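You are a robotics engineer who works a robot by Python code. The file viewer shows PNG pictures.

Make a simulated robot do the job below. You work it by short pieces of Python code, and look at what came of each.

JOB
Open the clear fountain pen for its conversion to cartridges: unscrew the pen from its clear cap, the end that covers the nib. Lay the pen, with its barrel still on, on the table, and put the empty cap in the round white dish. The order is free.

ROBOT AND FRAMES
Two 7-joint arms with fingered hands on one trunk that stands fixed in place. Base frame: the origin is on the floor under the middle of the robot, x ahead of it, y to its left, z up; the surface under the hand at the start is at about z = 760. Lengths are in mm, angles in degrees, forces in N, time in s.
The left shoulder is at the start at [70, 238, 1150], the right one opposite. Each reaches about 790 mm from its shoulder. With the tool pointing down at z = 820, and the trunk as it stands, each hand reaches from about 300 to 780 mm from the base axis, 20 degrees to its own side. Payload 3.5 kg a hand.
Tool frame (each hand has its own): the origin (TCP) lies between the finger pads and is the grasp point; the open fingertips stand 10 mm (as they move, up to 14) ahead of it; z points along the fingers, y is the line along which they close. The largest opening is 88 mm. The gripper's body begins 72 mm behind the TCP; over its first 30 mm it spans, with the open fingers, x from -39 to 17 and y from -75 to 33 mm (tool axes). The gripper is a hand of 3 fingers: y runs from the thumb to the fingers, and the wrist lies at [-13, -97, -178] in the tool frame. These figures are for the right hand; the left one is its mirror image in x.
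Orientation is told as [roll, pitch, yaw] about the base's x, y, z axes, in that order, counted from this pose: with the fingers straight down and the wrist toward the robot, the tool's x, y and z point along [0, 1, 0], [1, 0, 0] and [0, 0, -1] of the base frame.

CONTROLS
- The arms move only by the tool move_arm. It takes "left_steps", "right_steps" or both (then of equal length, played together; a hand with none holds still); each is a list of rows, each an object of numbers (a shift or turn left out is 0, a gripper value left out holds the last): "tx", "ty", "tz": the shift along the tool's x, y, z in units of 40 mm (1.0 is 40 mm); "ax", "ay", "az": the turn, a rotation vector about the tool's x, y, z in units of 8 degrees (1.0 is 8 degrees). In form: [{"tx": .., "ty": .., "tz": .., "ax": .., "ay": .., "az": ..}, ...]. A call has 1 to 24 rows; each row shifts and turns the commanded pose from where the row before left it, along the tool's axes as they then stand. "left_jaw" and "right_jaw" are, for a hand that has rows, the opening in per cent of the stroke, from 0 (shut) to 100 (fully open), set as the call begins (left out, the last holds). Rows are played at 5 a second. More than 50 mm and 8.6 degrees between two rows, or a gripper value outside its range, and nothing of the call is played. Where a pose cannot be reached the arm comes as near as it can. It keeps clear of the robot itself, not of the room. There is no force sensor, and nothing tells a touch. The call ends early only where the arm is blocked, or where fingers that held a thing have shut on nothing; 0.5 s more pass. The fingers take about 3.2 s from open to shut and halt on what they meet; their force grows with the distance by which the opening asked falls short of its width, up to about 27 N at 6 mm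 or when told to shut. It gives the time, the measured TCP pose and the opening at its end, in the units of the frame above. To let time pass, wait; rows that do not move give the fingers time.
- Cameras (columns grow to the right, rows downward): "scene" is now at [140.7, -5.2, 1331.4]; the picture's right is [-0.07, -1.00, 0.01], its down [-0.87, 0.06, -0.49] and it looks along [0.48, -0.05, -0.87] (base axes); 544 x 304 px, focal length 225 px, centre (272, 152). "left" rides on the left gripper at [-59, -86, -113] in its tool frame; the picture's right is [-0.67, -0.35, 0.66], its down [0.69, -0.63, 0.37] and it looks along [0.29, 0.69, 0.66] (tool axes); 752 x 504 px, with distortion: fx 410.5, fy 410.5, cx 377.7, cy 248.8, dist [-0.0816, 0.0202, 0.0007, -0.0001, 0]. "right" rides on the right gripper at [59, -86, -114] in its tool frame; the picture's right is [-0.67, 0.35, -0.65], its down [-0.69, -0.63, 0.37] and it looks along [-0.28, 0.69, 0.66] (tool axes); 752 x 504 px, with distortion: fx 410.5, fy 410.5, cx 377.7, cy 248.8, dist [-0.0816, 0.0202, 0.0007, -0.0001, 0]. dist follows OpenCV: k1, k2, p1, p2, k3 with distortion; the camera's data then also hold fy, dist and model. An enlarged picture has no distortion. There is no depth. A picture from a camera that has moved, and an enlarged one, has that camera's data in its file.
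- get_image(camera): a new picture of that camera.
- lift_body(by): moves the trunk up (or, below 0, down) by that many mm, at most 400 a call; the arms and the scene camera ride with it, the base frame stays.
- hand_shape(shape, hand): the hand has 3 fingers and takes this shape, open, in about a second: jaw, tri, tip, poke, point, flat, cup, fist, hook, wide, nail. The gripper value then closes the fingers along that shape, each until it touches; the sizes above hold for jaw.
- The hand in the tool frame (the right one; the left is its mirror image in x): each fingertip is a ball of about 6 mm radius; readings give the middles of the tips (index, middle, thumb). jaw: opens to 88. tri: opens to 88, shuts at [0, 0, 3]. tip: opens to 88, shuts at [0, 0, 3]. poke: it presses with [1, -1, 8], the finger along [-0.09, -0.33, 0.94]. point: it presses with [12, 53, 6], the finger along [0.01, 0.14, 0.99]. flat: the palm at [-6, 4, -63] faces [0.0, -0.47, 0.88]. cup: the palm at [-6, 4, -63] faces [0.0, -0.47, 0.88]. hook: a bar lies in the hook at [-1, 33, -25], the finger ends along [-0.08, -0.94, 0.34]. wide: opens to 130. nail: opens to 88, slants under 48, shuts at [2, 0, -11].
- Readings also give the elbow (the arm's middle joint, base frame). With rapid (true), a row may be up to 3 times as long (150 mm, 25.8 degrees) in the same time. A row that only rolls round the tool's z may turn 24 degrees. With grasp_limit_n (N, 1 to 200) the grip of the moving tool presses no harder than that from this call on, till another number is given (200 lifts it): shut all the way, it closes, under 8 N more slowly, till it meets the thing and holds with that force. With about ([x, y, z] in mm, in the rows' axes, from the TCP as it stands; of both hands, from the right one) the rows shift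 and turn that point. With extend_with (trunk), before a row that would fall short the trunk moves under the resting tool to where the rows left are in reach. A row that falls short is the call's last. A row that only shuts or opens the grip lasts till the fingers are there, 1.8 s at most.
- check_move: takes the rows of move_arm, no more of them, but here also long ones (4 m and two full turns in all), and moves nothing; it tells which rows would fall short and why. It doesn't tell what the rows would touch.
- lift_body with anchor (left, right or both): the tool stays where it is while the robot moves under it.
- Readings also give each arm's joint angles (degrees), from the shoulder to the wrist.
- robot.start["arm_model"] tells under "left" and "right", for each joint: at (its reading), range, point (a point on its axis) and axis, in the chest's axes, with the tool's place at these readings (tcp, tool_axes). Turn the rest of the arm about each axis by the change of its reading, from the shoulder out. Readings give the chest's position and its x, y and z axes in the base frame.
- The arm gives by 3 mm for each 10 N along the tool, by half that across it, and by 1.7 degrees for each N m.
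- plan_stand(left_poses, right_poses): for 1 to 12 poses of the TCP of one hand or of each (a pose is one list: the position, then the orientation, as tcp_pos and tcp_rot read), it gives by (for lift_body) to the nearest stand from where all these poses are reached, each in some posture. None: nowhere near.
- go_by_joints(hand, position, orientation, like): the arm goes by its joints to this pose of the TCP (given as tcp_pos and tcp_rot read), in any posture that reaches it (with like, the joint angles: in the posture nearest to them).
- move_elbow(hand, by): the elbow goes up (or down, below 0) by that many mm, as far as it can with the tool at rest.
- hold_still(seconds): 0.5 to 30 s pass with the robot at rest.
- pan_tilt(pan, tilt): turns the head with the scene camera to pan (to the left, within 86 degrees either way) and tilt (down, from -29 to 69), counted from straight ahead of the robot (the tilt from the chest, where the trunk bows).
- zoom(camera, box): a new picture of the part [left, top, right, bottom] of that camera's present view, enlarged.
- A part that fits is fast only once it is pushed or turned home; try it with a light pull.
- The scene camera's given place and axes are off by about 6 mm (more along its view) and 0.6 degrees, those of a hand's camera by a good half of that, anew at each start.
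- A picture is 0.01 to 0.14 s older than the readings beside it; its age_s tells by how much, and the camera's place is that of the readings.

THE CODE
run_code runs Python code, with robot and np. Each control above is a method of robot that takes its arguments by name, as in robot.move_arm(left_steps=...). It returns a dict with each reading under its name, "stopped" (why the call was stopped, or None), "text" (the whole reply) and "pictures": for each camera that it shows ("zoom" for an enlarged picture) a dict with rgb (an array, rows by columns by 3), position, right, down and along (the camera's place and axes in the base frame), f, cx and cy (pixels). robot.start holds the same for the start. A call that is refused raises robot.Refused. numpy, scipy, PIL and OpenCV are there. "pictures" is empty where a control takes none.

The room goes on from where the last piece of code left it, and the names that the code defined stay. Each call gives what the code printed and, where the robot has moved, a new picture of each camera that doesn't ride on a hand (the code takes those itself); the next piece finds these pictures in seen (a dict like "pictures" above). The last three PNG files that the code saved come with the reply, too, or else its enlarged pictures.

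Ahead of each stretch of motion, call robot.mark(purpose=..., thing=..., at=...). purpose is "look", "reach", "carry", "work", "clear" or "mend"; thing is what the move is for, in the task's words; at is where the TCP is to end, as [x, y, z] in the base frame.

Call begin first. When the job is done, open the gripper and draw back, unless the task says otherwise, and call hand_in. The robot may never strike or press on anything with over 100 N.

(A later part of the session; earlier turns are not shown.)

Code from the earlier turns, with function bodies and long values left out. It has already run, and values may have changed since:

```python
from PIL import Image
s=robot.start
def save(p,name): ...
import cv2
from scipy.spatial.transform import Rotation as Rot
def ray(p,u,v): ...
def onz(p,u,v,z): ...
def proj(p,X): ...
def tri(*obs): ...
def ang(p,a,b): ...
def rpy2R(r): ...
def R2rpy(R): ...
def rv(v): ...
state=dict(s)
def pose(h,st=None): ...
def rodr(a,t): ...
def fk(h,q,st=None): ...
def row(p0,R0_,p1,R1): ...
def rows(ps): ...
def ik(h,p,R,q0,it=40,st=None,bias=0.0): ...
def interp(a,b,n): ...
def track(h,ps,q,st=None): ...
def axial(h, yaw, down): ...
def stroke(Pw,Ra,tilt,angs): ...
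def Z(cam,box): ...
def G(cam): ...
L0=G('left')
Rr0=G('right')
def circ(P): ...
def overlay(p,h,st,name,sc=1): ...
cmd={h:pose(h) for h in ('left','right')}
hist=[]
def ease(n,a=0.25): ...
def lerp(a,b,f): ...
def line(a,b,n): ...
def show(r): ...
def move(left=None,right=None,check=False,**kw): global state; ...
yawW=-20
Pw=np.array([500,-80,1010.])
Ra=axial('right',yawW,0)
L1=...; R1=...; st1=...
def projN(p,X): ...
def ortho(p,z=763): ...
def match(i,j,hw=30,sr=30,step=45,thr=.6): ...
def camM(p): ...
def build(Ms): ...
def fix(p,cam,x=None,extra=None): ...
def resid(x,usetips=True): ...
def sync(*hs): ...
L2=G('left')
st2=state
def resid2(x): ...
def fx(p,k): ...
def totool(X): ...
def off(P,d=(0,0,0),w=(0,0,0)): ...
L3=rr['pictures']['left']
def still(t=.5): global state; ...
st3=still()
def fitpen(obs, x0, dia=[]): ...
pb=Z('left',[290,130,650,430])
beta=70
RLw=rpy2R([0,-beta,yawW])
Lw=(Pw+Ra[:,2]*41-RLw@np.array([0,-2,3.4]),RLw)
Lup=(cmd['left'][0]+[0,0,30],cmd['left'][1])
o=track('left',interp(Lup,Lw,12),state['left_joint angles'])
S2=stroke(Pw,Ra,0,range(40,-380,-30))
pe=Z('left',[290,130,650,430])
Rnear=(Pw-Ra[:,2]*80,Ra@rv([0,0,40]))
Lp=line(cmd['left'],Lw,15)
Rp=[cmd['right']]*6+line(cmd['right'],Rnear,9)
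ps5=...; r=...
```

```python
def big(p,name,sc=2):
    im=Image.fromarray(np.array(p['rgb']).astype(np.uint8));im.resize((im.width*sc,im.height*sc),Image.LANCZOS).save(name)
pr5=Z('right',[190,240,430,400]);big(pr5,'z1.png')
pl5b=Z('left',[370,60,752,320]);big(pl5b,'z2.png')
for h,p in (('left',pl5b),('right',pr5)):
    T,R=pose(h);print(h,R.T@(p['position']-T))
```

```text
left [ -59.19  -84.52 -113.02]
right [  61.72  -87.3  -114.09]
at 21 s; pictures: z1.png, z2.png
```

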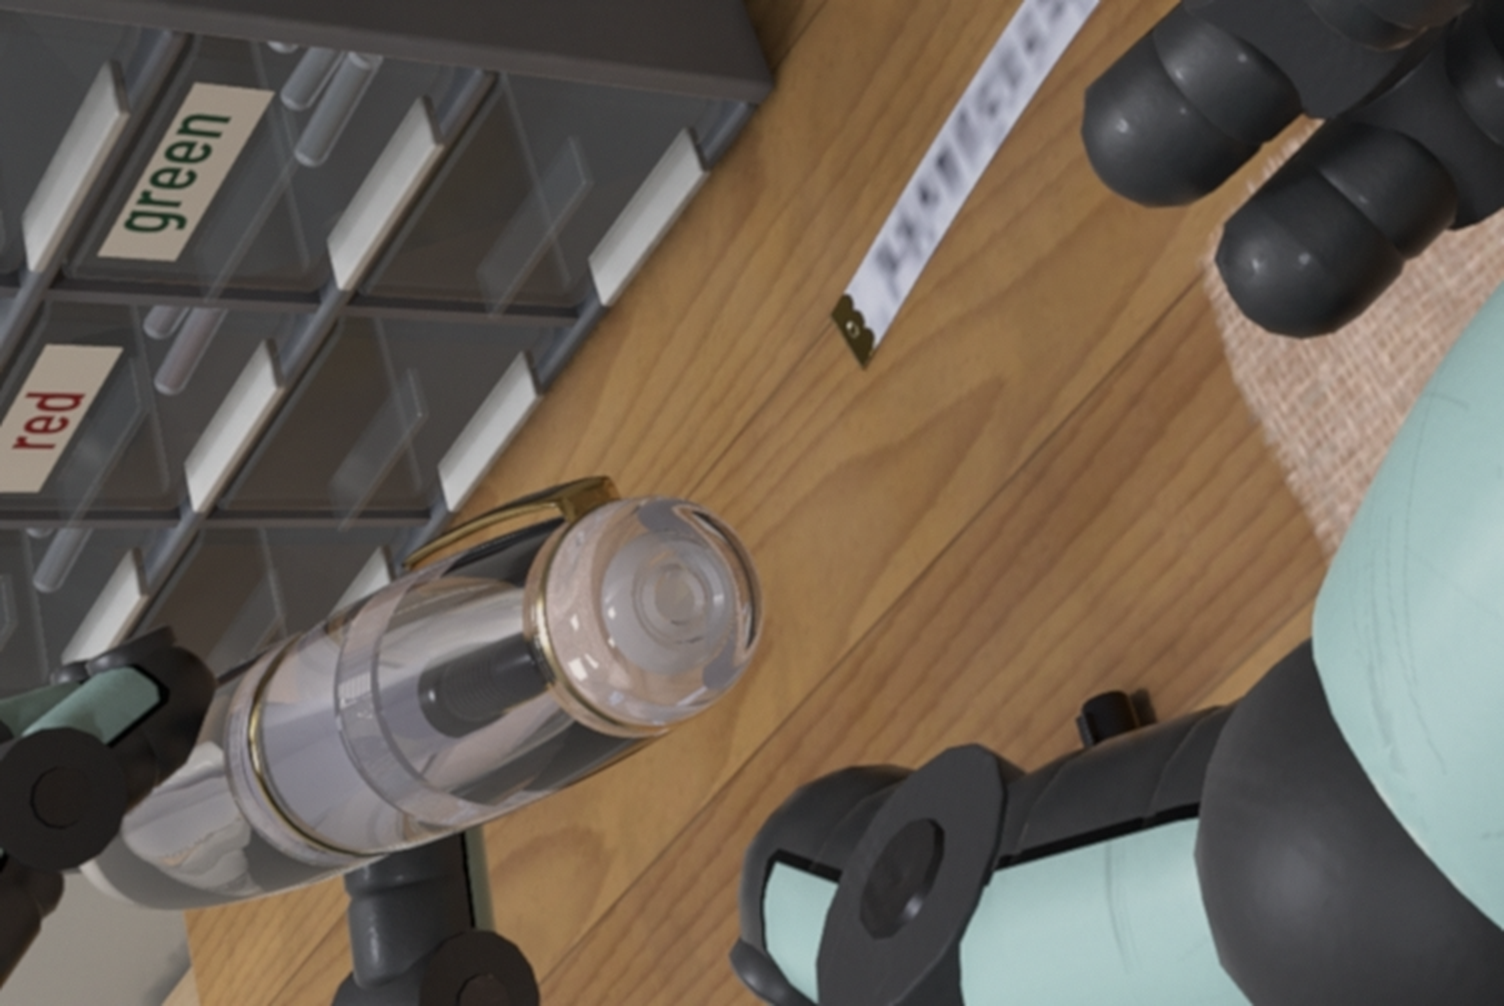

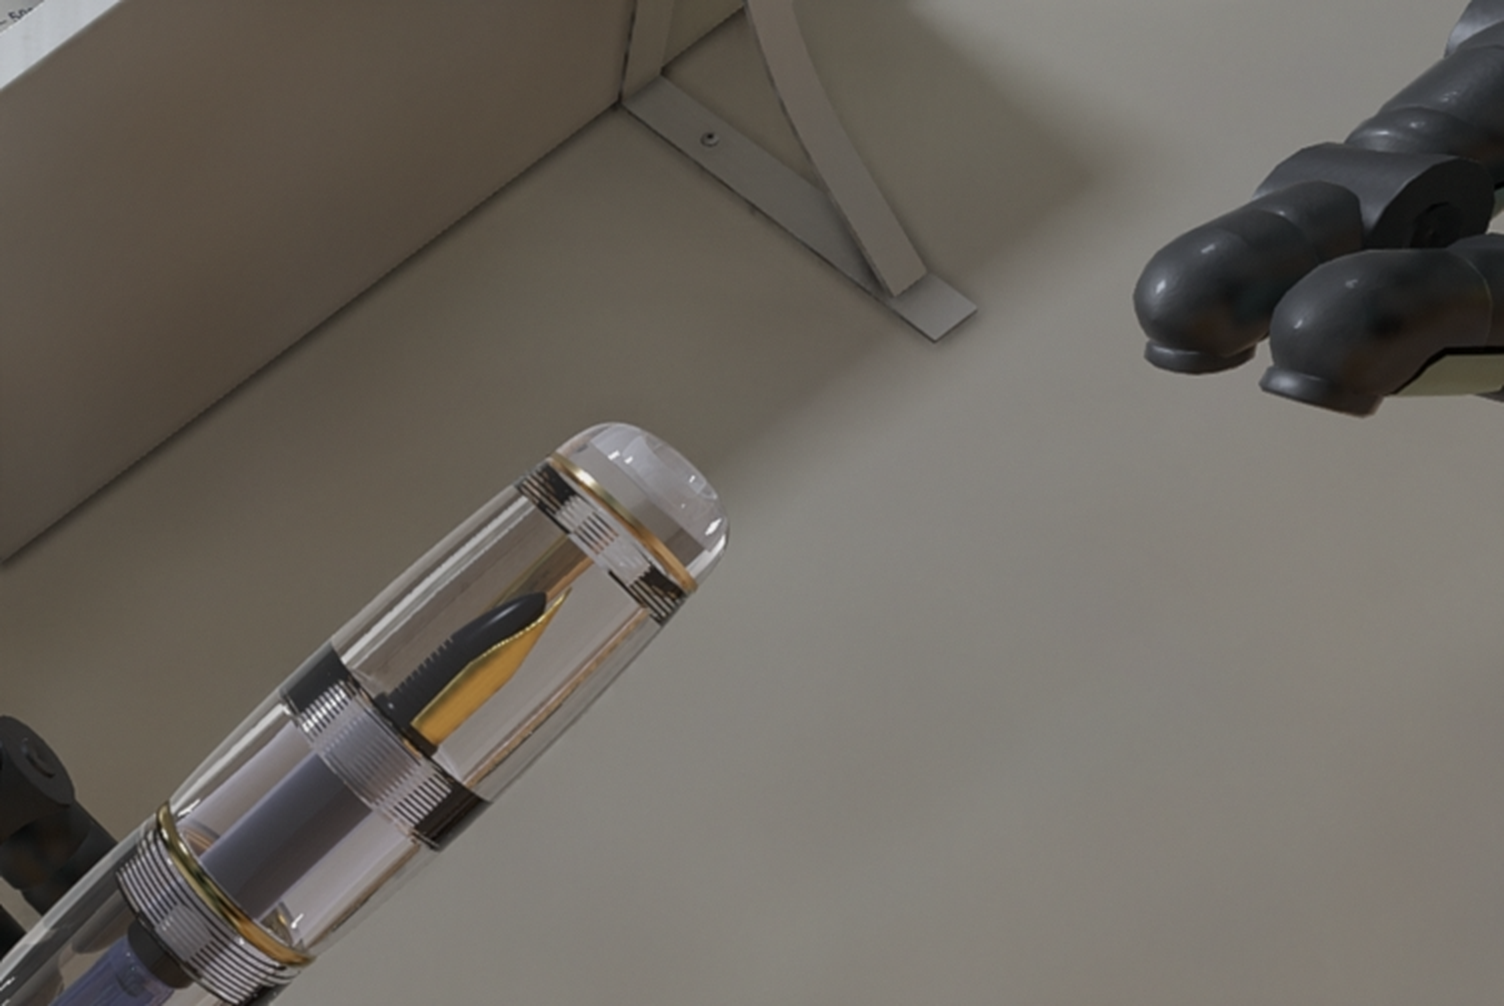

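```python
ql,qr,qs=fix(pl5b,'left'),fix(pr5,'right'),fix(ps5,'scene')
OB=dict(ring=((238,883),(350,746),(442,286)),capring=((624,523),(638,620),(672,331)),idx=((1195,302),(1162,133),(906,361)),mid=((1340,325),(1296,266),(885,430)))
CT=dict(left=(np.array([-59,-85.8,-113.8]),rv([-41.52,-46.77,-130.8])),right=(np.array([59.4,-85.8,-114.6]),rv([-41.52,46.72,130.83])))
def campose(h,p):
    Rm=Rot.from_matrix(camM(p)@CT[h][1].T).as_matrix();return (p['position']-Rm@CT[h][0],Rm)
TL=campose('left',pl5b);TR=campose('right',pr5);print(TL[0],R2rpy(TL[1]),TR[0],R2rpy(TR[1]))
XX_={}
for n,(a,b,c) in OB.items():
    ob=[(ql,a[0]/2,a[1]/2),(qr,b[0]/2,b[1]/2),(qs,c[0]/2,c[1]/2)]
    X,e=tri(*ob);X2,e2=tri(ob[0],ob[2]);XX_[n]=X
    print(n,X,e,'inL',TL[1].T@(X-TL[0]),'inR',TR[1].T@(X-TR[0]),'| L+S',TR[1].T@(X2-TR[0]),e2)
a=XX_['ring']-XX_['capring'];print(np.linalg.norm(a),TR[1].T@a/np.linalg.norm(a),TL[1].T@a/np.linalg.norm(a))
```

```text
[ 512.84  -41.53 1012.15] [  0.31 -69.68 -20.34] [ 471.79 -154.21 1011.52] [ 89.88  40.1  -19.98]
ring [ 507.25  -60.38 1010.99] [2.12, 2.18, 0.59] inL [-19.62  -0.63   1.53] inR [  0.63   1.32 100.3 ] | L+S [  0.23   3.09 100.03] [0.82, 0.82]
capring [ 491.34 -105.98 1010.91] [1.61, 1.74, 0.29] inL [-67.92  -0.38   2.16] inR [ 0.88  1.84 52.  ] | L+S [ 0.49  3.08 51.56] [0.55, 0.55]
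idx [ 496.51 -159.03  995.98] [0.26, 0.89, 0.69] inL [-116.01   -6.3    28.91] inR [ 4.15 29.04  3.91] | L+S [ 3.7  29.06  3.71] [0.25, 0.25]
mid [ 487.36 -155.95  985.45] [0.63, 0.98, 0.83] inL [-116.27  -19.53   23.53] inR [-10.12  28.45   3.71] | L+S [-10.96  27.46   3.8 ] [0.25, 0.25]
48.30124900641331 [-0.01 -0.01  1.  ] [ 1.   -0.01 -0.01]
at 21 s; pictures: none, as the robot has not moved
```

```python
def onplane(p,u,v,P,ax,val):
    o,d=ray(p,u,v);o=P[1].T@(o-P[0]);d=P[1].T@d;return o+d*(val-o[ax])/d[ax]
print(onplane(qr,350/2,746/2,TR,2,100),onplane(qr,638/2,620/2,TR,2,51.6),onplane(qr,1162/2,133/2,TR,2,3),onplane(qr,1296/2,266/2,TR,2,3.3))
sync()
Rg=off(cmd['right'],(2.6,1.6,79.5))
robot.mark(purpose='reach',thing='clear cap of the fountain pen',at=[float(v) for v in Rg[0]])
Rp=line(cmd['right'],Rg,7)
if move(None,Rp,check=True):
    r=move(None,Rp,right_jaw=38);st6=state
    pl6=Z('left',[350,110,680,330]);big(pl6,'z1.png')
    pr6=Z('right',[290,240,500,380]);big(pr6,'z2.png')
    u=proj(G('scene'),Pw);ps6=Z('scene',[u[0]-45,u[1]-25,u[0]+45,u[1]+25]);big(ps6,'z3.png')
```

```text
[  2.17  -0.74 100.  ] [ 2.39  0.11 51.6 ] [ 5.51 27.51  3.  ] [-8.81 27.97  3.3 ]
right_steps 7 max mm 13.550125628024897 max deg 0.0
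every row is in reach
right fingertips at the last pose, as now bent (base frame): [[527.0, -89.0, 996.0], [518.0, -85.0, 986.0], [480.0, -73.0, 1030.0]]
t 23.4 stopped None
left [ 511.5  -40.3 1011.5] [0.2, -69.7, -20.1] open 14.7 [[-5.5, 13.2, 3.1], [9.3, 13.2, 4.1], [-0.3, -15.6, 1.9]] q [49.5, 27.8, -63.5, 115.2, -32.7, -74.3, 106.5] | err(tool) [ 0.37  0.12 -0.53] [0.  0.1 0. ]
right [ 500.7  -83.9 1013. ] [89.7, 40.0, -20.0] open 32.4 [[4.8, 22.5, 4.0], [-9.2, 22.7, 3.2], [0.3, -22.6, 1.7]] q [30.1, 43.2, -22.0, 128.3, 55.7, -63.0, 158.3] | err(tool) [ 3.32 -1.55 -3.  ] [-0.08 -0.04  0.  ]
chest [16.2, -0.6, 1147.9]
["right joints allow a turn about the tool's z of: [20.0, -360.0]"]
at 24 s; pictures: scene, z1.png, z2.png, z3.png
```

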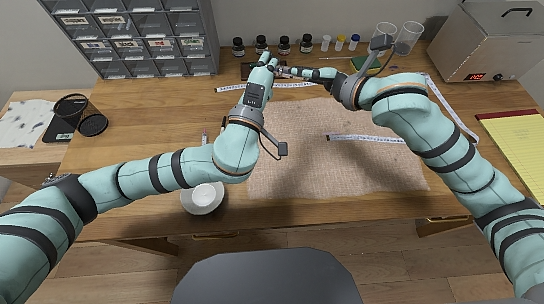

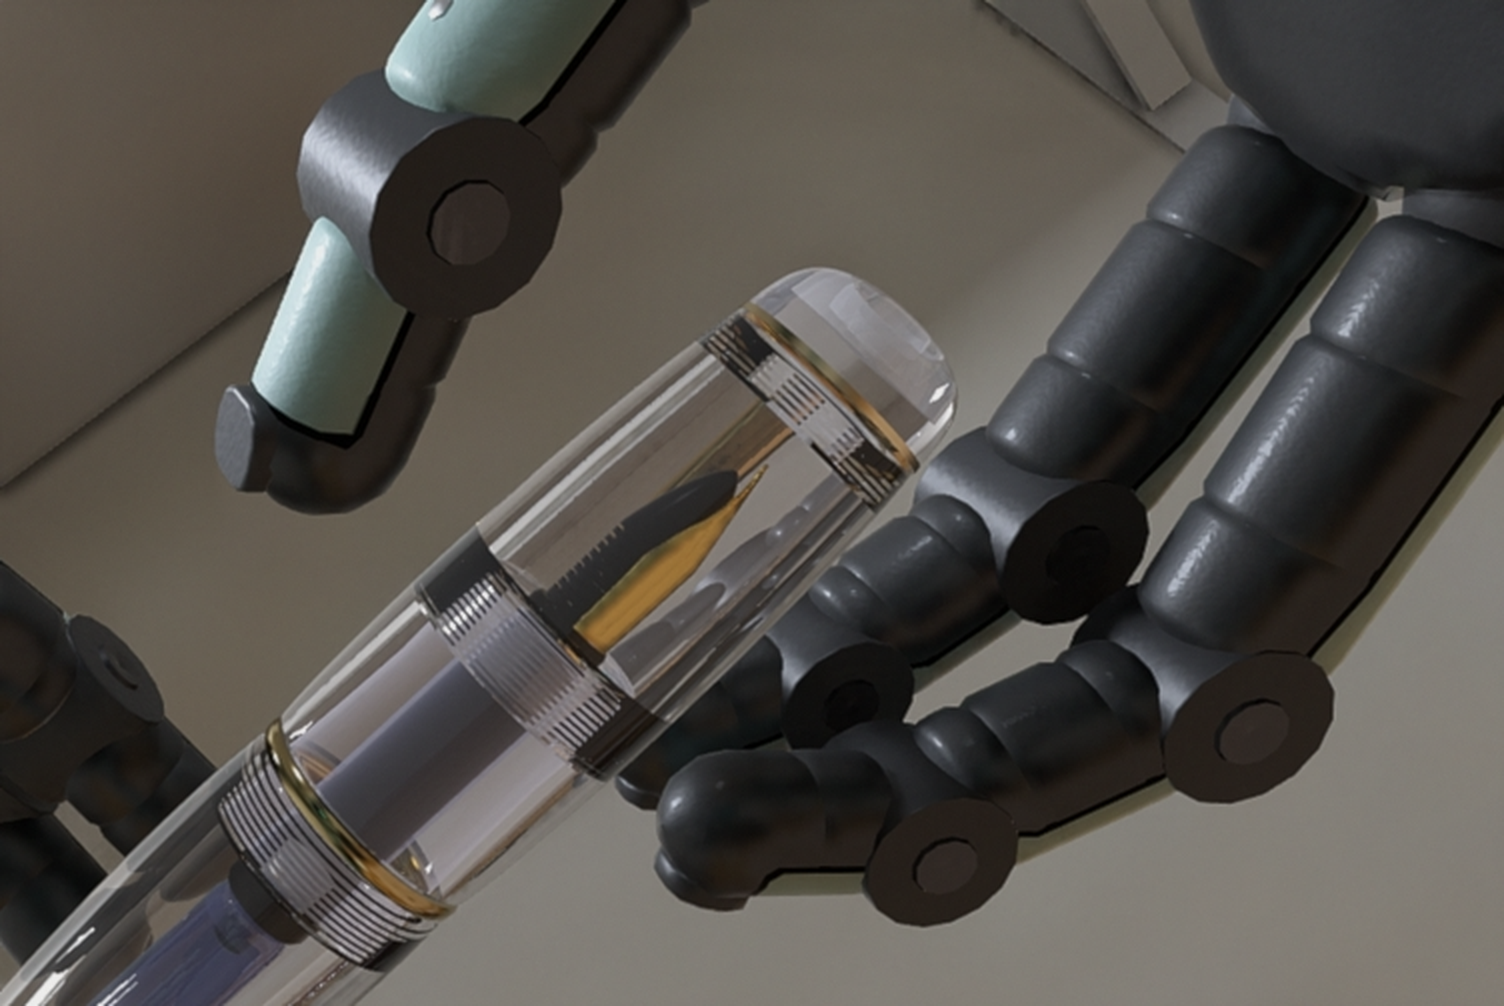

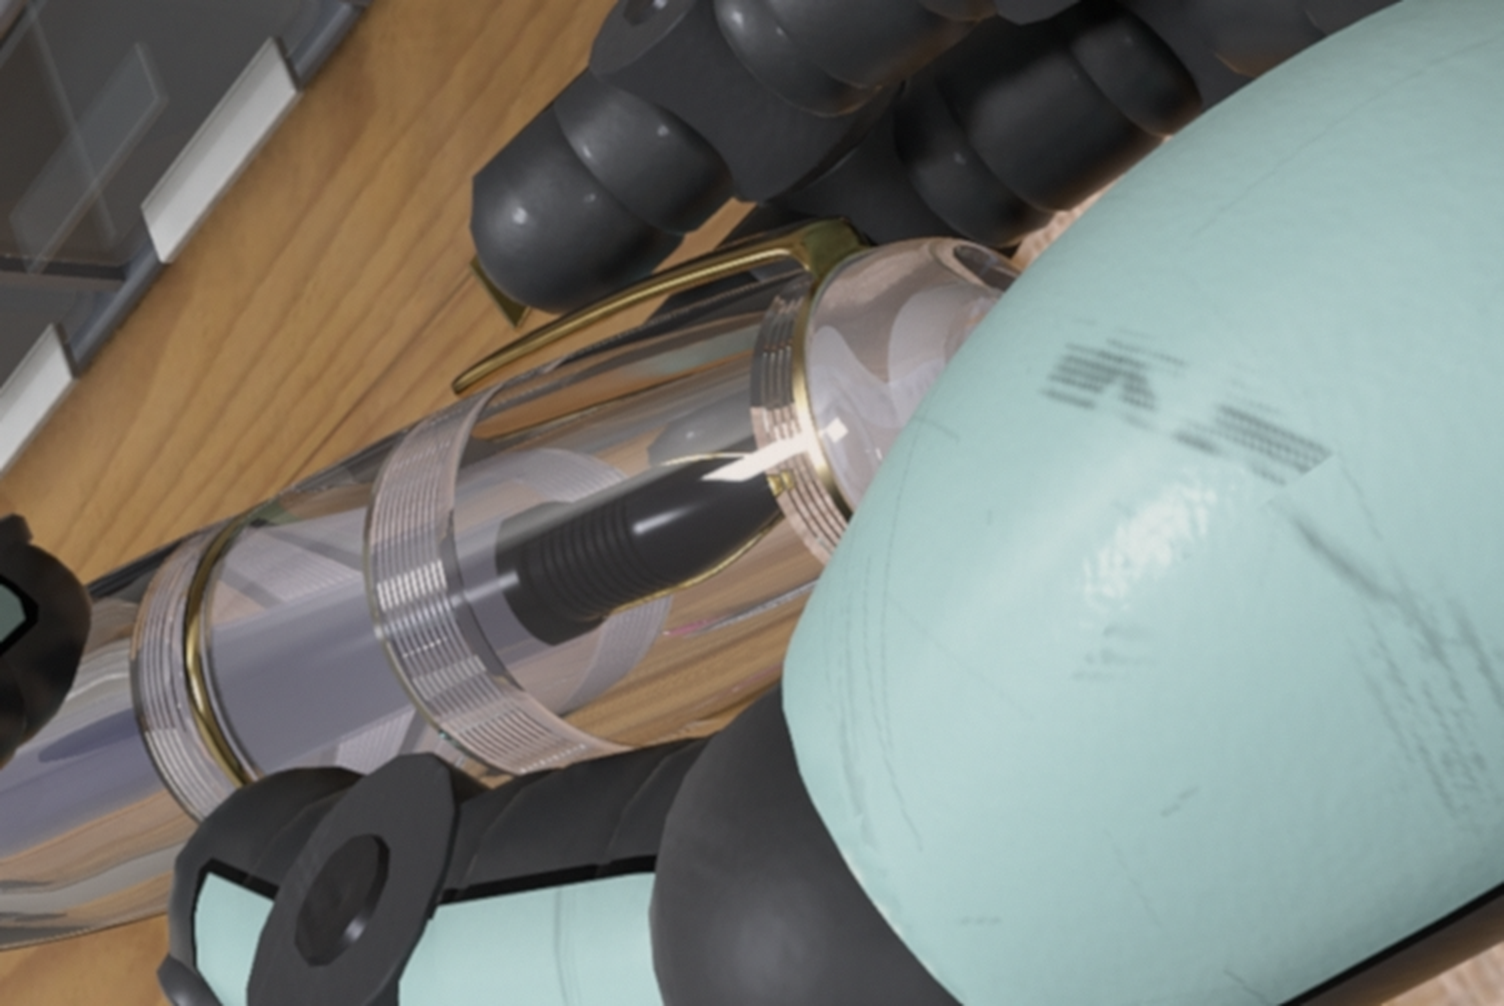

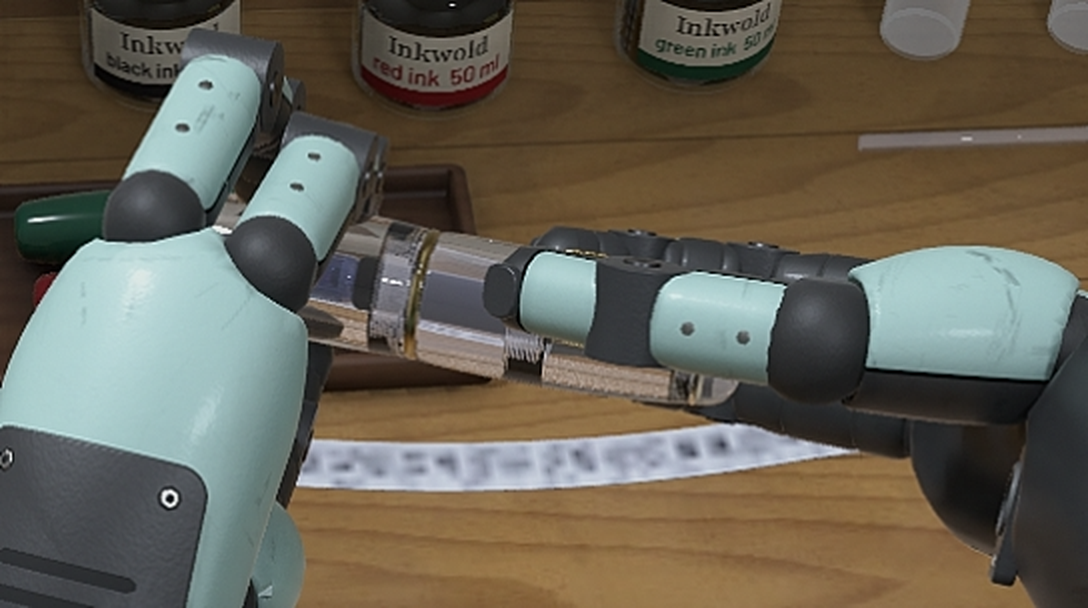

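```python
ql,qr,qs=fix(pl6,'left'),fix(pr6,'right'),fix(ps6,'scene')
TL=campose('left',pl6);TR=campose('right',pr6);print(TL[0],TR[0])
def inR(X): return TR[1].T@(X-TR[0])
def T2(*o): 
    X,e=tri(*[(p,u/2,v/2) for p,u,v in o]);return inR(X),e
print('ring',T2((ql,364,815),(qs,421,294)))
print('capring',T2((ql,833,386),(qs,690,352)))
print('nib',T2((ql,767,466),(qr,792,481)))
print('thr',T2((ql,573,620),(qr,555,565)), T2((ql,573,620),(qs,548,316)))
print('thumb',T2((ql,333,447),(qs,528,292)),T2((ql,333,447),(qr,305,875)))
print('idx',T2((qr,560,228),(qs,563,257)))
print('mid',onplane(ql,722/2,815/2,TR,0,-9.2),'idx by right',onplane(qr,560/2,228/2,TR,2,3))
def drawpen(p,c,a,name,sc=2):
    im=cv2.resize(np.array(p['rgb']).astype(np.uint8),None,fx=sc,fy=sc,interpolation=cv2.INTER_CUBIC)
    e1=np.cross(a,[0,0,1.]);e1/=np.linalg.norm(e1);e2=np.cross(a,e1);t=np.linspace(0,2*np.pi,60)[:,None]
    for sx,D in ((0,20.7),(22.3,20.6),(48.1,17.5)):
        u=projN(p,c+a*sx+D/2*(np.cos(t)*e1+np.sin(t)*e2))*sc;cv2.polylines(im,[u.astype(np.int32)],False,(255,0,0),1)
    Image.fromarray(im).save(name)
c=tri((ql,364/2,815/2),(qs,421/2,294/2))[0];drawpen(qr,c,-a/np.linalg.norm(a),'z1.png')
```

```text
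[ 512.54  -41.11 1012.46] [ 502.11  -82.75 1013.73]
ring (array([-4.52,  0.81, 22.38]), [0.73, 0.73])
capring (array([ -5.24,   0.67, -24.8 ]), [1.52, 1.52])
nib (array([ -3.68,   1.85, -18.  ]), [1.61, 1.61])
thr (array([-2.65,  1.1 , -0.19]), [1.12, 1.12]) (array([-3.96,  1.11,  0.1 ]), [1.18, 1.18])
thumb (array([ -0.5 , -22.19,   2.04]), [0.61, 0.61]) (array([  1.5 , -21.82,   2.07]), [0.66, 0.66])
idx (array([ 5.6 , 20.67,  3.09]), [0.21, 0.21])
mid [-9.2  20.81  2.1 ] idx by right [ 5.87 20.49  3.  ]
at 24 s; pictures: z1.png
```

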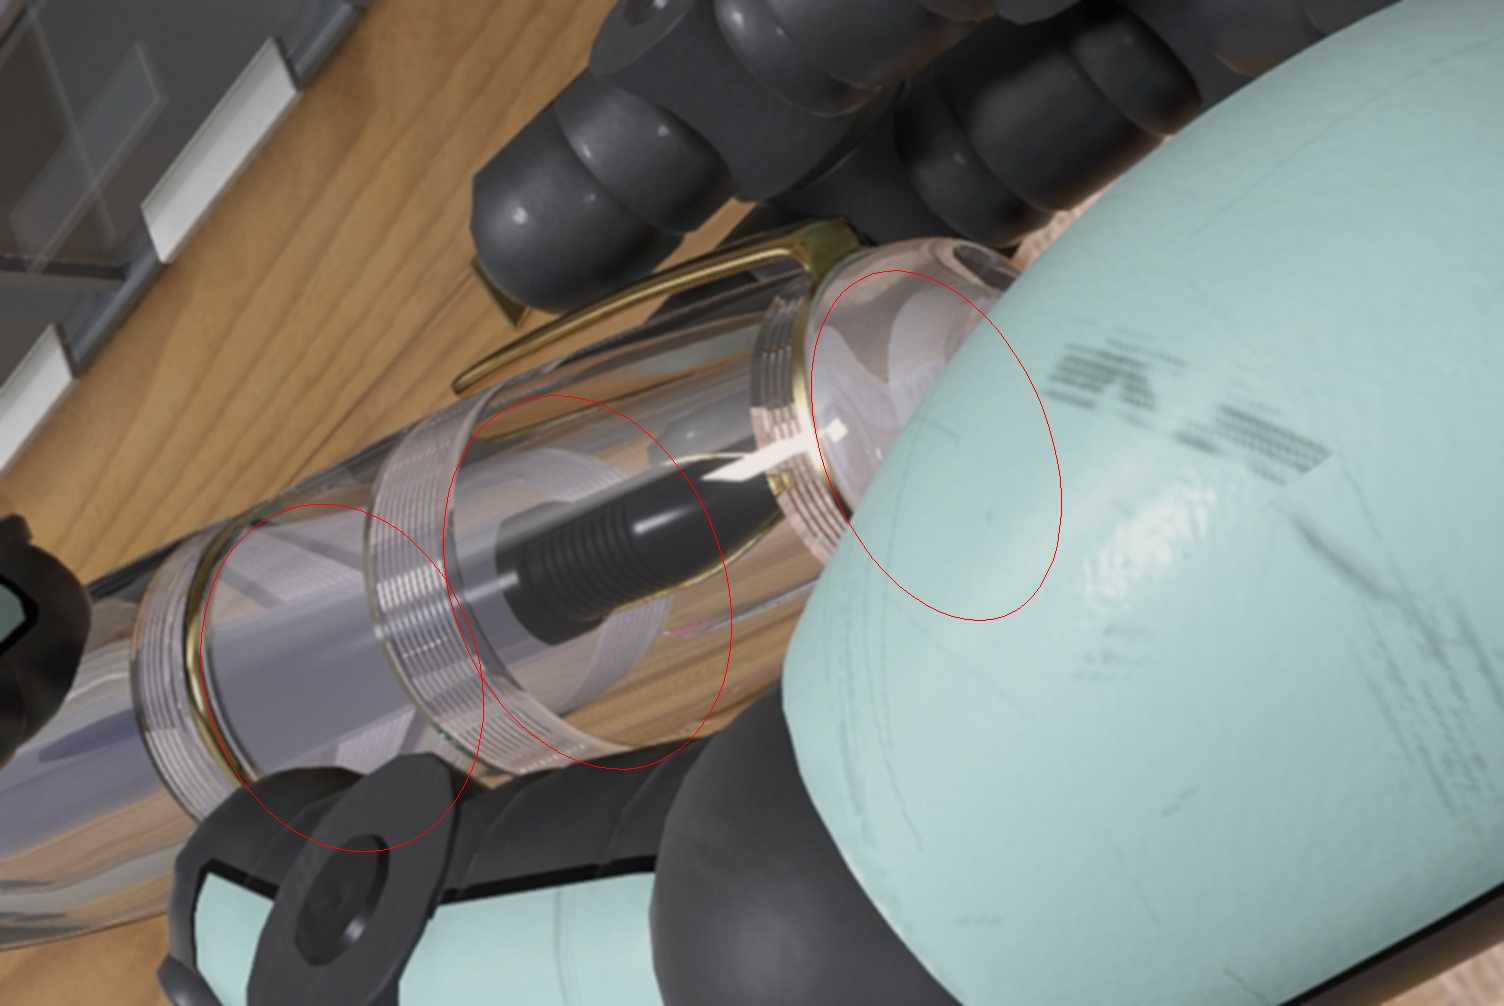

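```python
def look(tag=''):
    global pl_,pr_,ps_
    pl_=Z('left',[330,110,690,400]);big(pl_,'z1.png')
    pr_=Z('right',[260,240,500,400]);big(pr_,'z2.png')
    u=proj(G('scene'),Pw);ps_=Z('scene',[u[0]-45,u[1]-25,u[0]+45,u[1]+25]);big(ps_,'z3.png')
    print('cam poses',campose('left',pl_)[0],campose('right',pr_)[0])
    return pl_,pr_,ps_
cmd['right']=((pose('right')[0]+TR[0])/2,Ra@rv([0,0,40]))
Rg=off(cmd['right'],(-2.8,.8,2.0))
r=move(None,[Rg]*5,right_jaw=0,grasp_limit_n=7)
v7=look()
```

```text
t 25.0 stopped None
left [ 511.4  -40.4 1011.5] [0.1, -69.7, -20.1] open 15.2 [[-5.5, 13.2, 3.1], [9.3, 13.2, 4.1], [-0.3, -15.6, 1.9]] q [49.5, 27.7, -63.5, 115.2, -32.7, -74.3, 106.5] | err(tool) [ 0.24  0.1  -0.58] [0. 0. 0.]
right [ 501.6  -81.5 1010. ] [89.7, 40.0, -20.0] open 15.2 [[5.1, 11.9, 2.7], [-9.2, 12.6, 3.6], [0.1, -16.2, 2.3]] q [29.9, 42.5, -22.4, 128.1, 54.8, -63.0, 158.2] | err(tool) [-0.06  1.02 -0.22] [ 0.  -0.3 -0. ]
chest [16.2, -0.6, 1147.9]
["right joints allow a turn about the tool's z of: [20.0, -360.0]"]
cam poses [ 512.43  -41.14 1012.58] [ 502.41  -78.59 1011.28]
at 25 s; pictures: scene, z1.png, z2.png, z3.png
```

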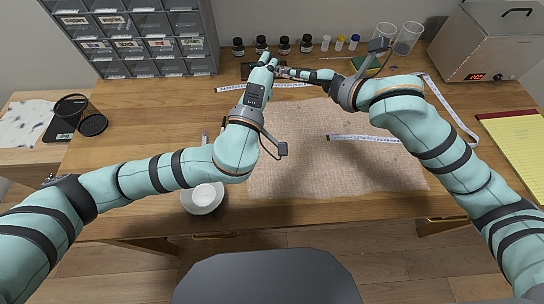

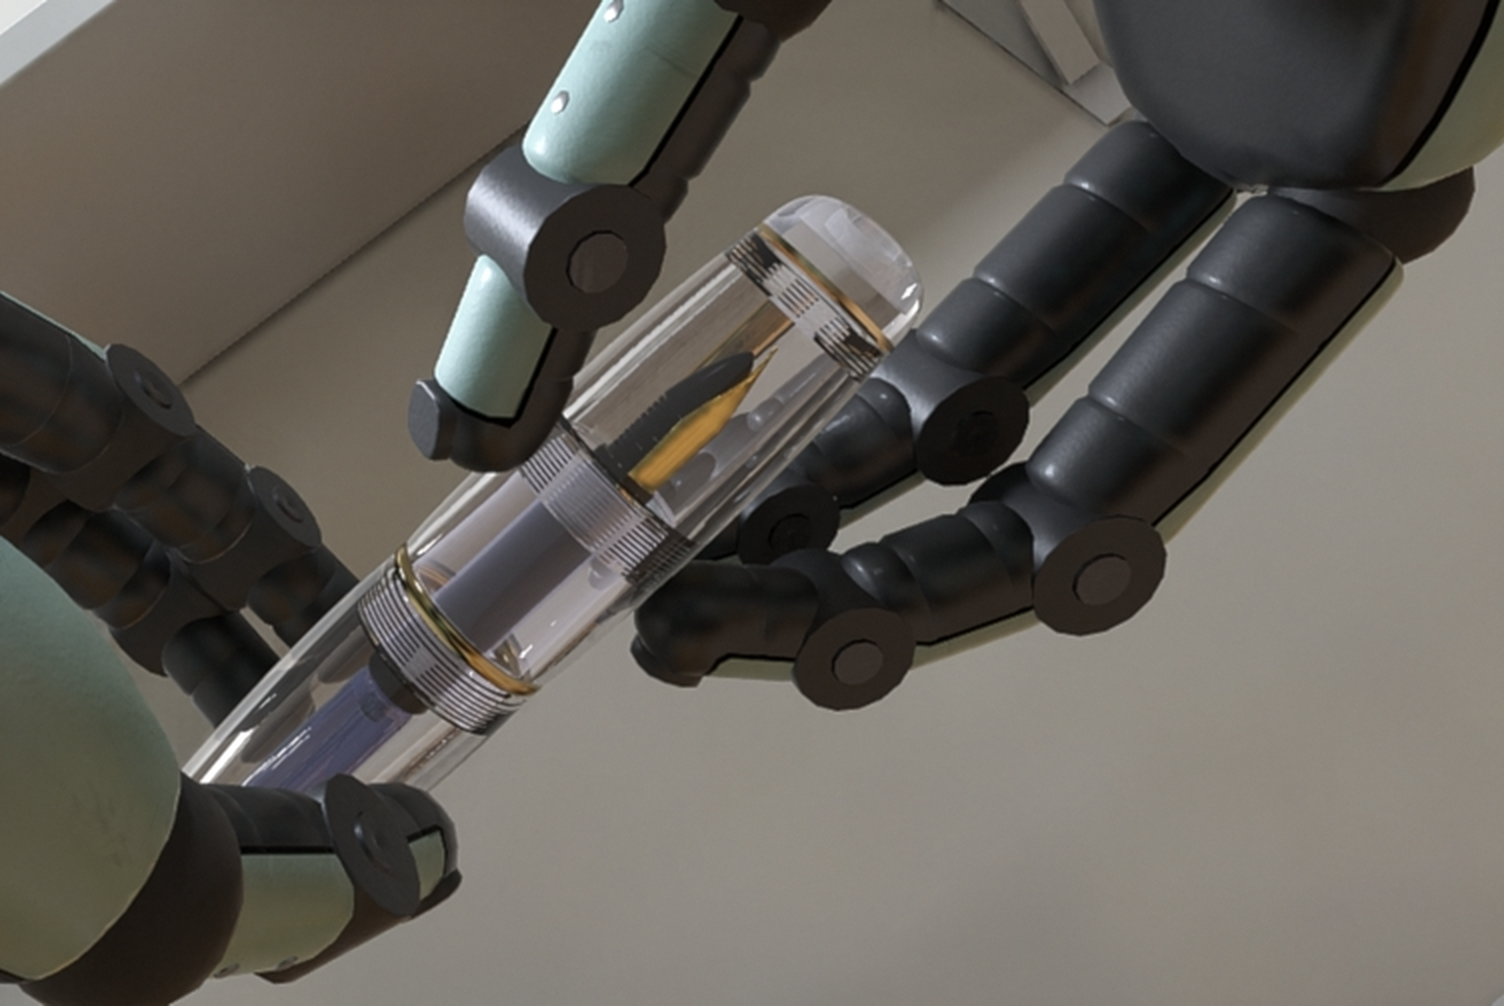

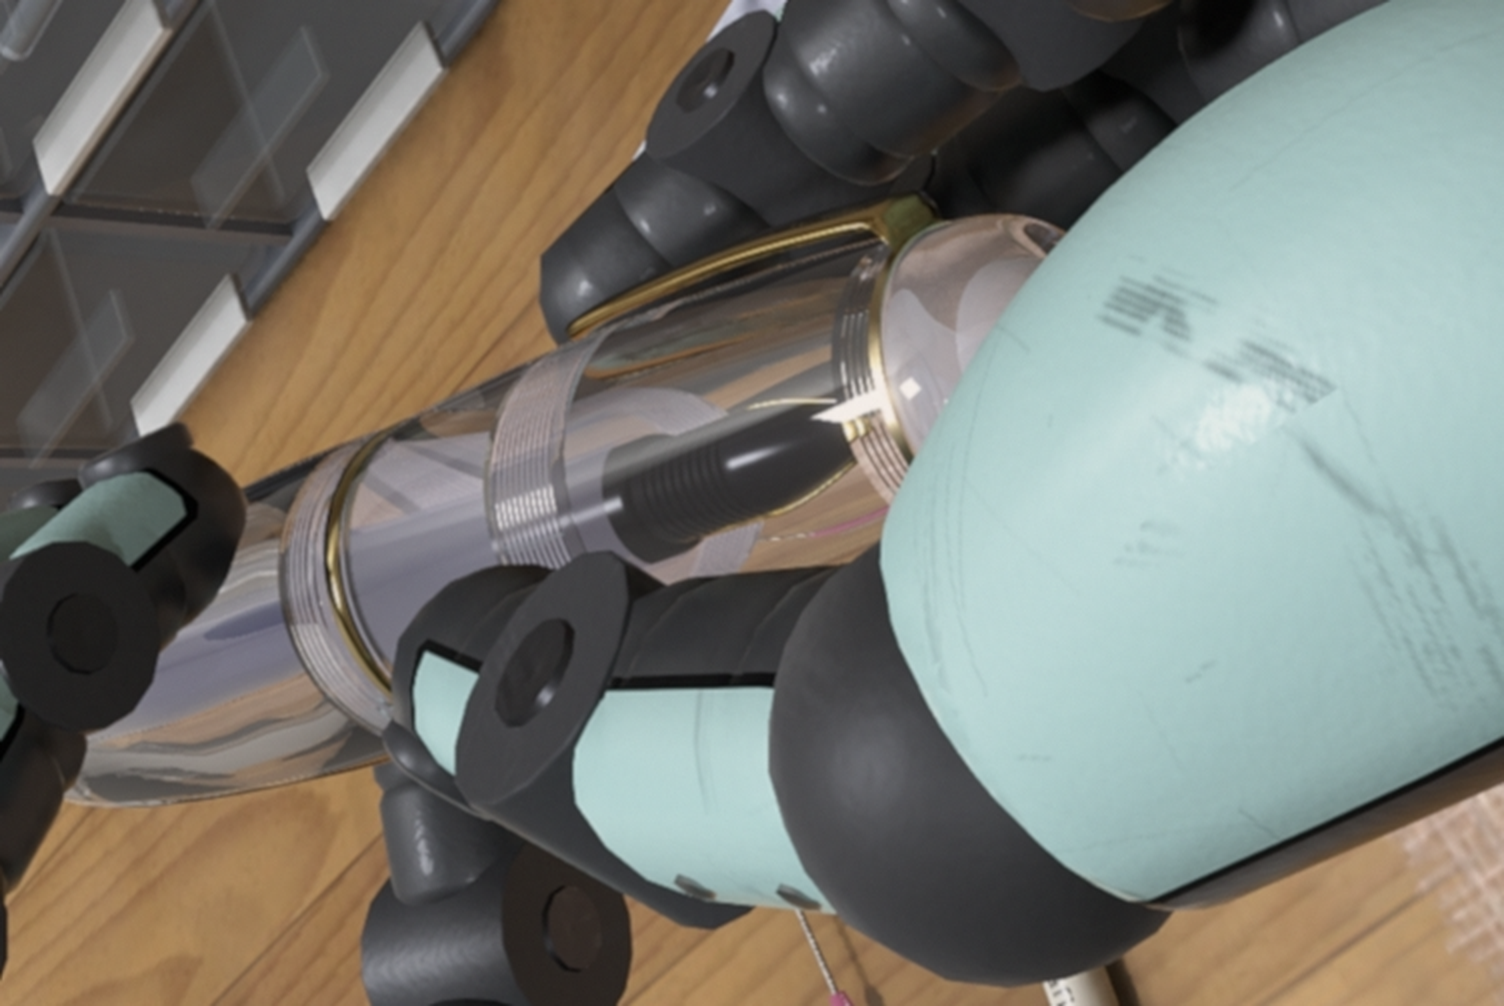

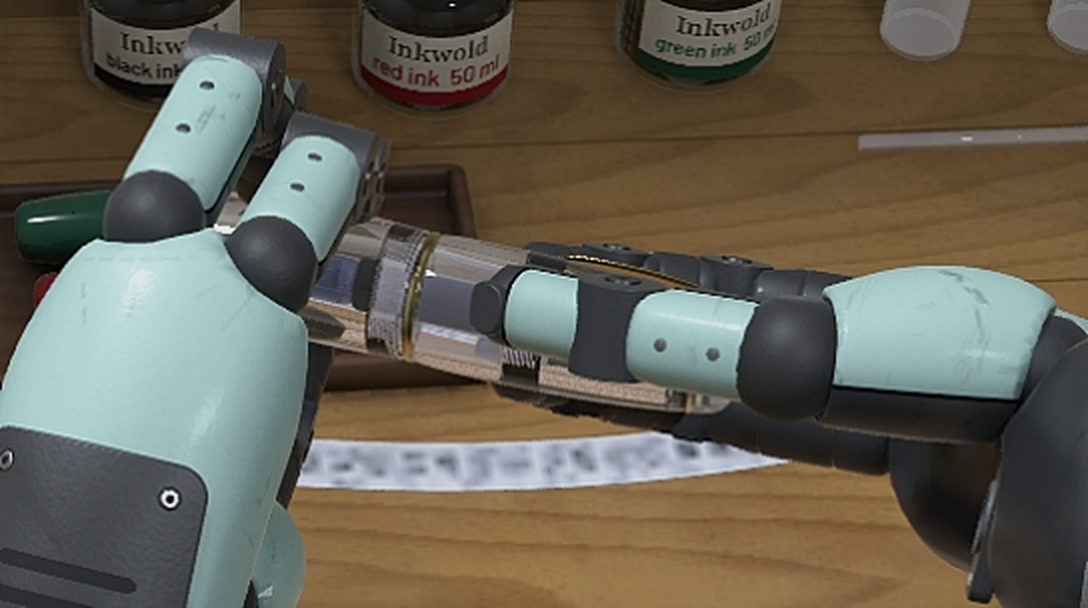

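```python
robot.mark(purpose='work',thing='clear cap, unscrewed from the fountain pen',at=[float(v) for v in state['right_tcp_pos']])
r=move([cmd['left']]*2,[cmd['right']]*2,left_jaw=0,right_jaw=0,grasp_limit_n=15)
v8=look()
```

```text
t 25.9 stopped None
left [ 511.3  -40.3 1011.6] [0.1, -69.7, -20.1] open 13.9 [[-5.7, 12.1, 3.0], [9.3, 12.3, 3.9], [0.5, -15.6, 2.8]] q [49.5, 27.8, -63.5, 115.2, -32.7, -74.3, 106.5] | err(tool) [ 0.3   0.15 -0.74] [0. 0. 0.]
right [ 501.6  -81.6 1009.9] [89.7, 40.0, -20.0] open 13.1 [[4.3, 10.6, 3.3], [-9.2, 12.6, 3.6], [0.1, -16.0, 2.8]] q [29.9, 42.5, -22.4, 128.1, 54.8, -63.0, 158.2] | err(tool) [-0.12  1.11 -0.31] [ 0.  -0.3 -0. ]
chest [16.2, -0.6, 1147.9]
["left joints allow a turn about the tool's z of: [160.0, -60.0]", "right joints allow a turn about the tool's z of: [20.0, -360.0]"]
cam poses [ 512.33  -41.06 1012.6 ] [ 502.53  -78.65 1011.13]
at 26 s; pictures: scene, z1.png, z2.png, z3.png
```

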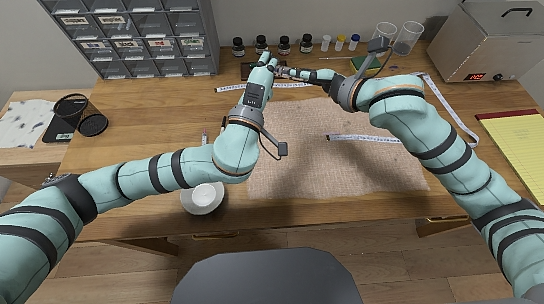

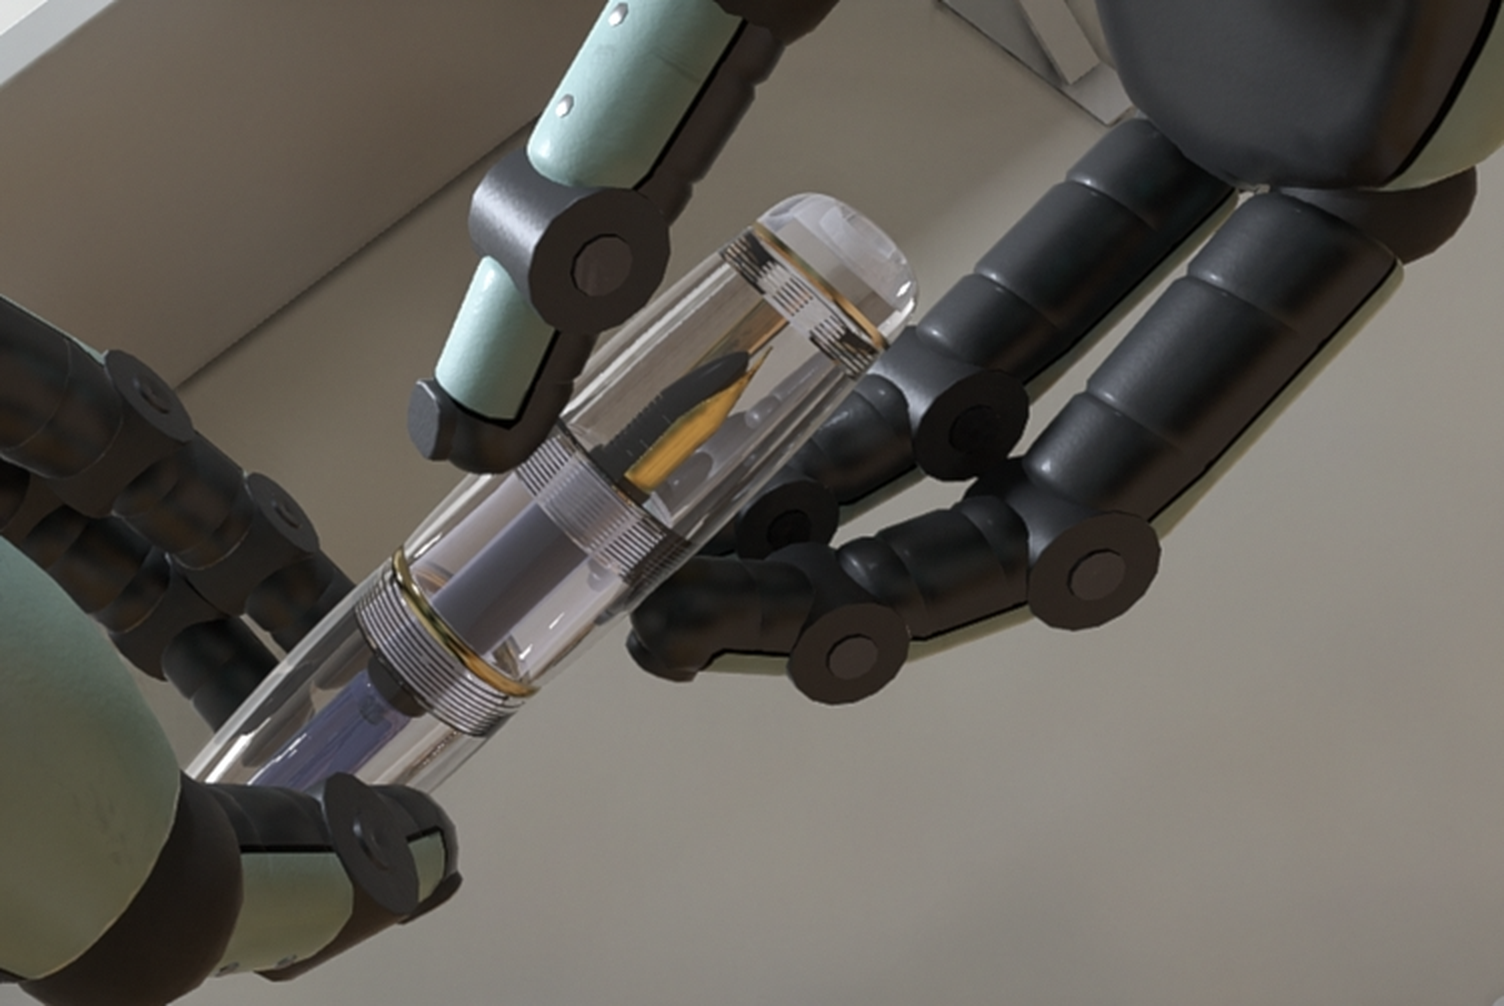

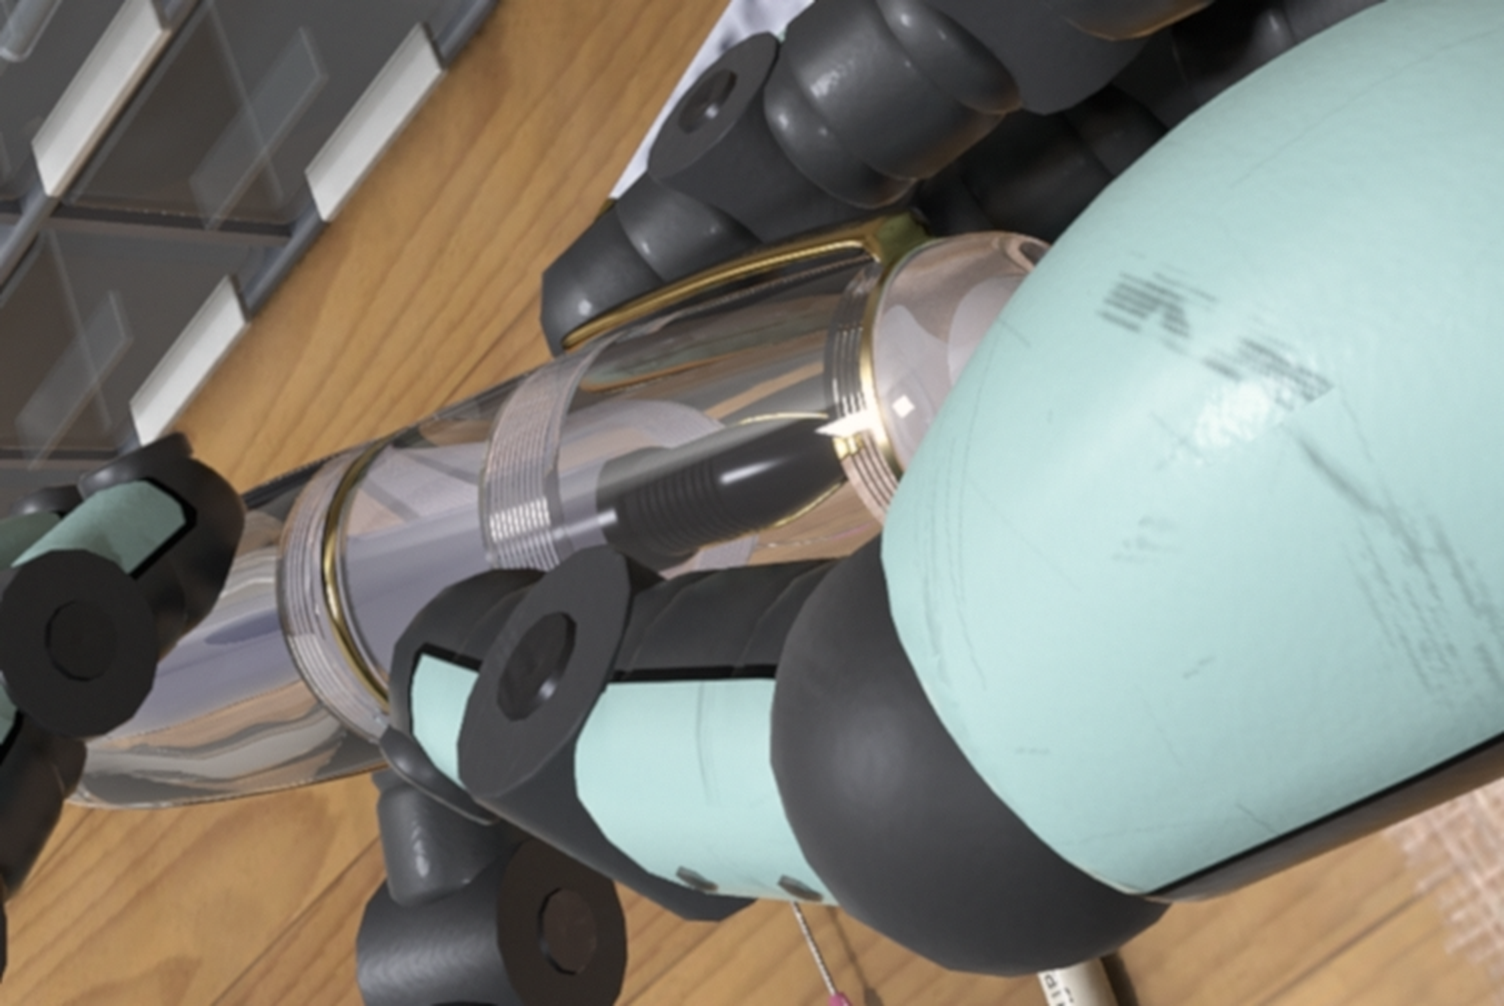

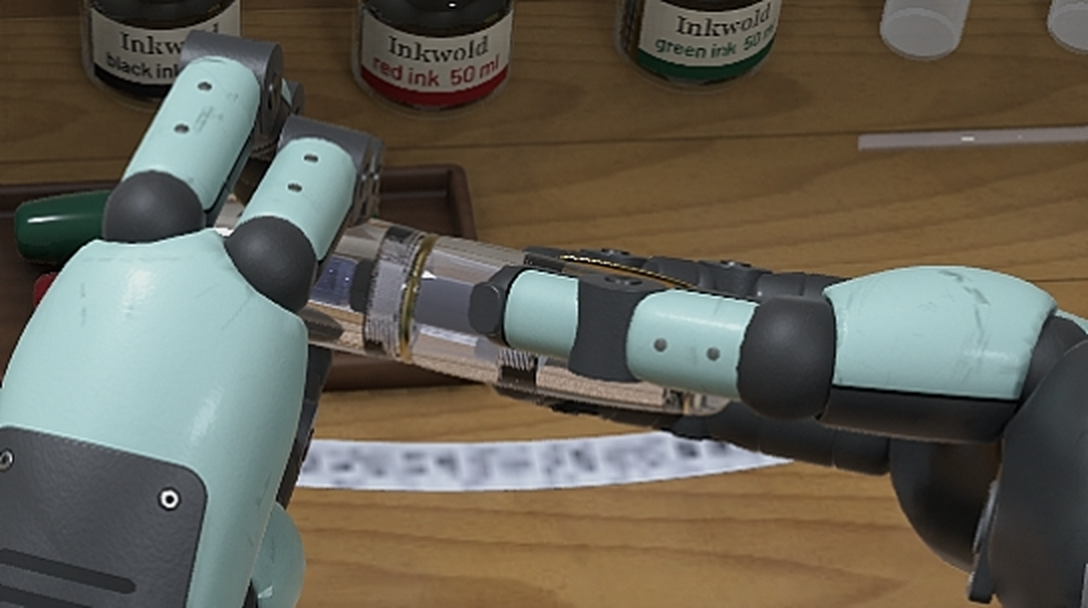

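```python
cR=np.array([-1.8,-.8,3.])
def about(P,c,w,d=(0,0,0)):
    Q=rv(w);c=np.array(c,float);return (P[0]+P[1]@(c-Q@c+np.array(d,float)),P[1]@Q)
Rstart=cmd['right']
r=move(None,[about(Rstart,cR,(0,0,-30*f),(0,0,-.2*f)) for f in ease(5)])
v9=look()
```

```text
t 27.3 stopped None
left [ 512.   -40.8 1011.9] [0.1, -69.7, -20.2] open 13.8 [[-5.7, 12.1, 3.0], [9.3, 12.3, 3.9], [1.2, -16.0, 3.3]] q [49.5, 27.8, -63.5, 115.2, -32.6, -74.3, 106.5] | err(tool) [ 0.07  0.72 -0.07] [-0.   -0.09  0.03]
right [ 501.1  -81.2 1010. ] [90.0, 10.1, -19.8] open 13.1 [[4.2, 10.9, 4.1], [-9.2, 12.6, 3.6], [-0.1, -15.7, 1.8]] q [22.1, 37.8, -23.8, 126.9, 26.4, -41.3, 135.2] | err(tool) [-1.3   1.08  0.09] [ 0.2  -0.03  0.1 ]
chest [15.9, -0.6, 1147.9]
["right joints allow a turn about the tool's z of: [50.0, -330.0]"]
cam poses [ 512.03  -41.75 1013.11] [ 501.39  -79.74 1009.43]
at 27 s; pictures: scene, z1.png, z2.png, z3.png
```

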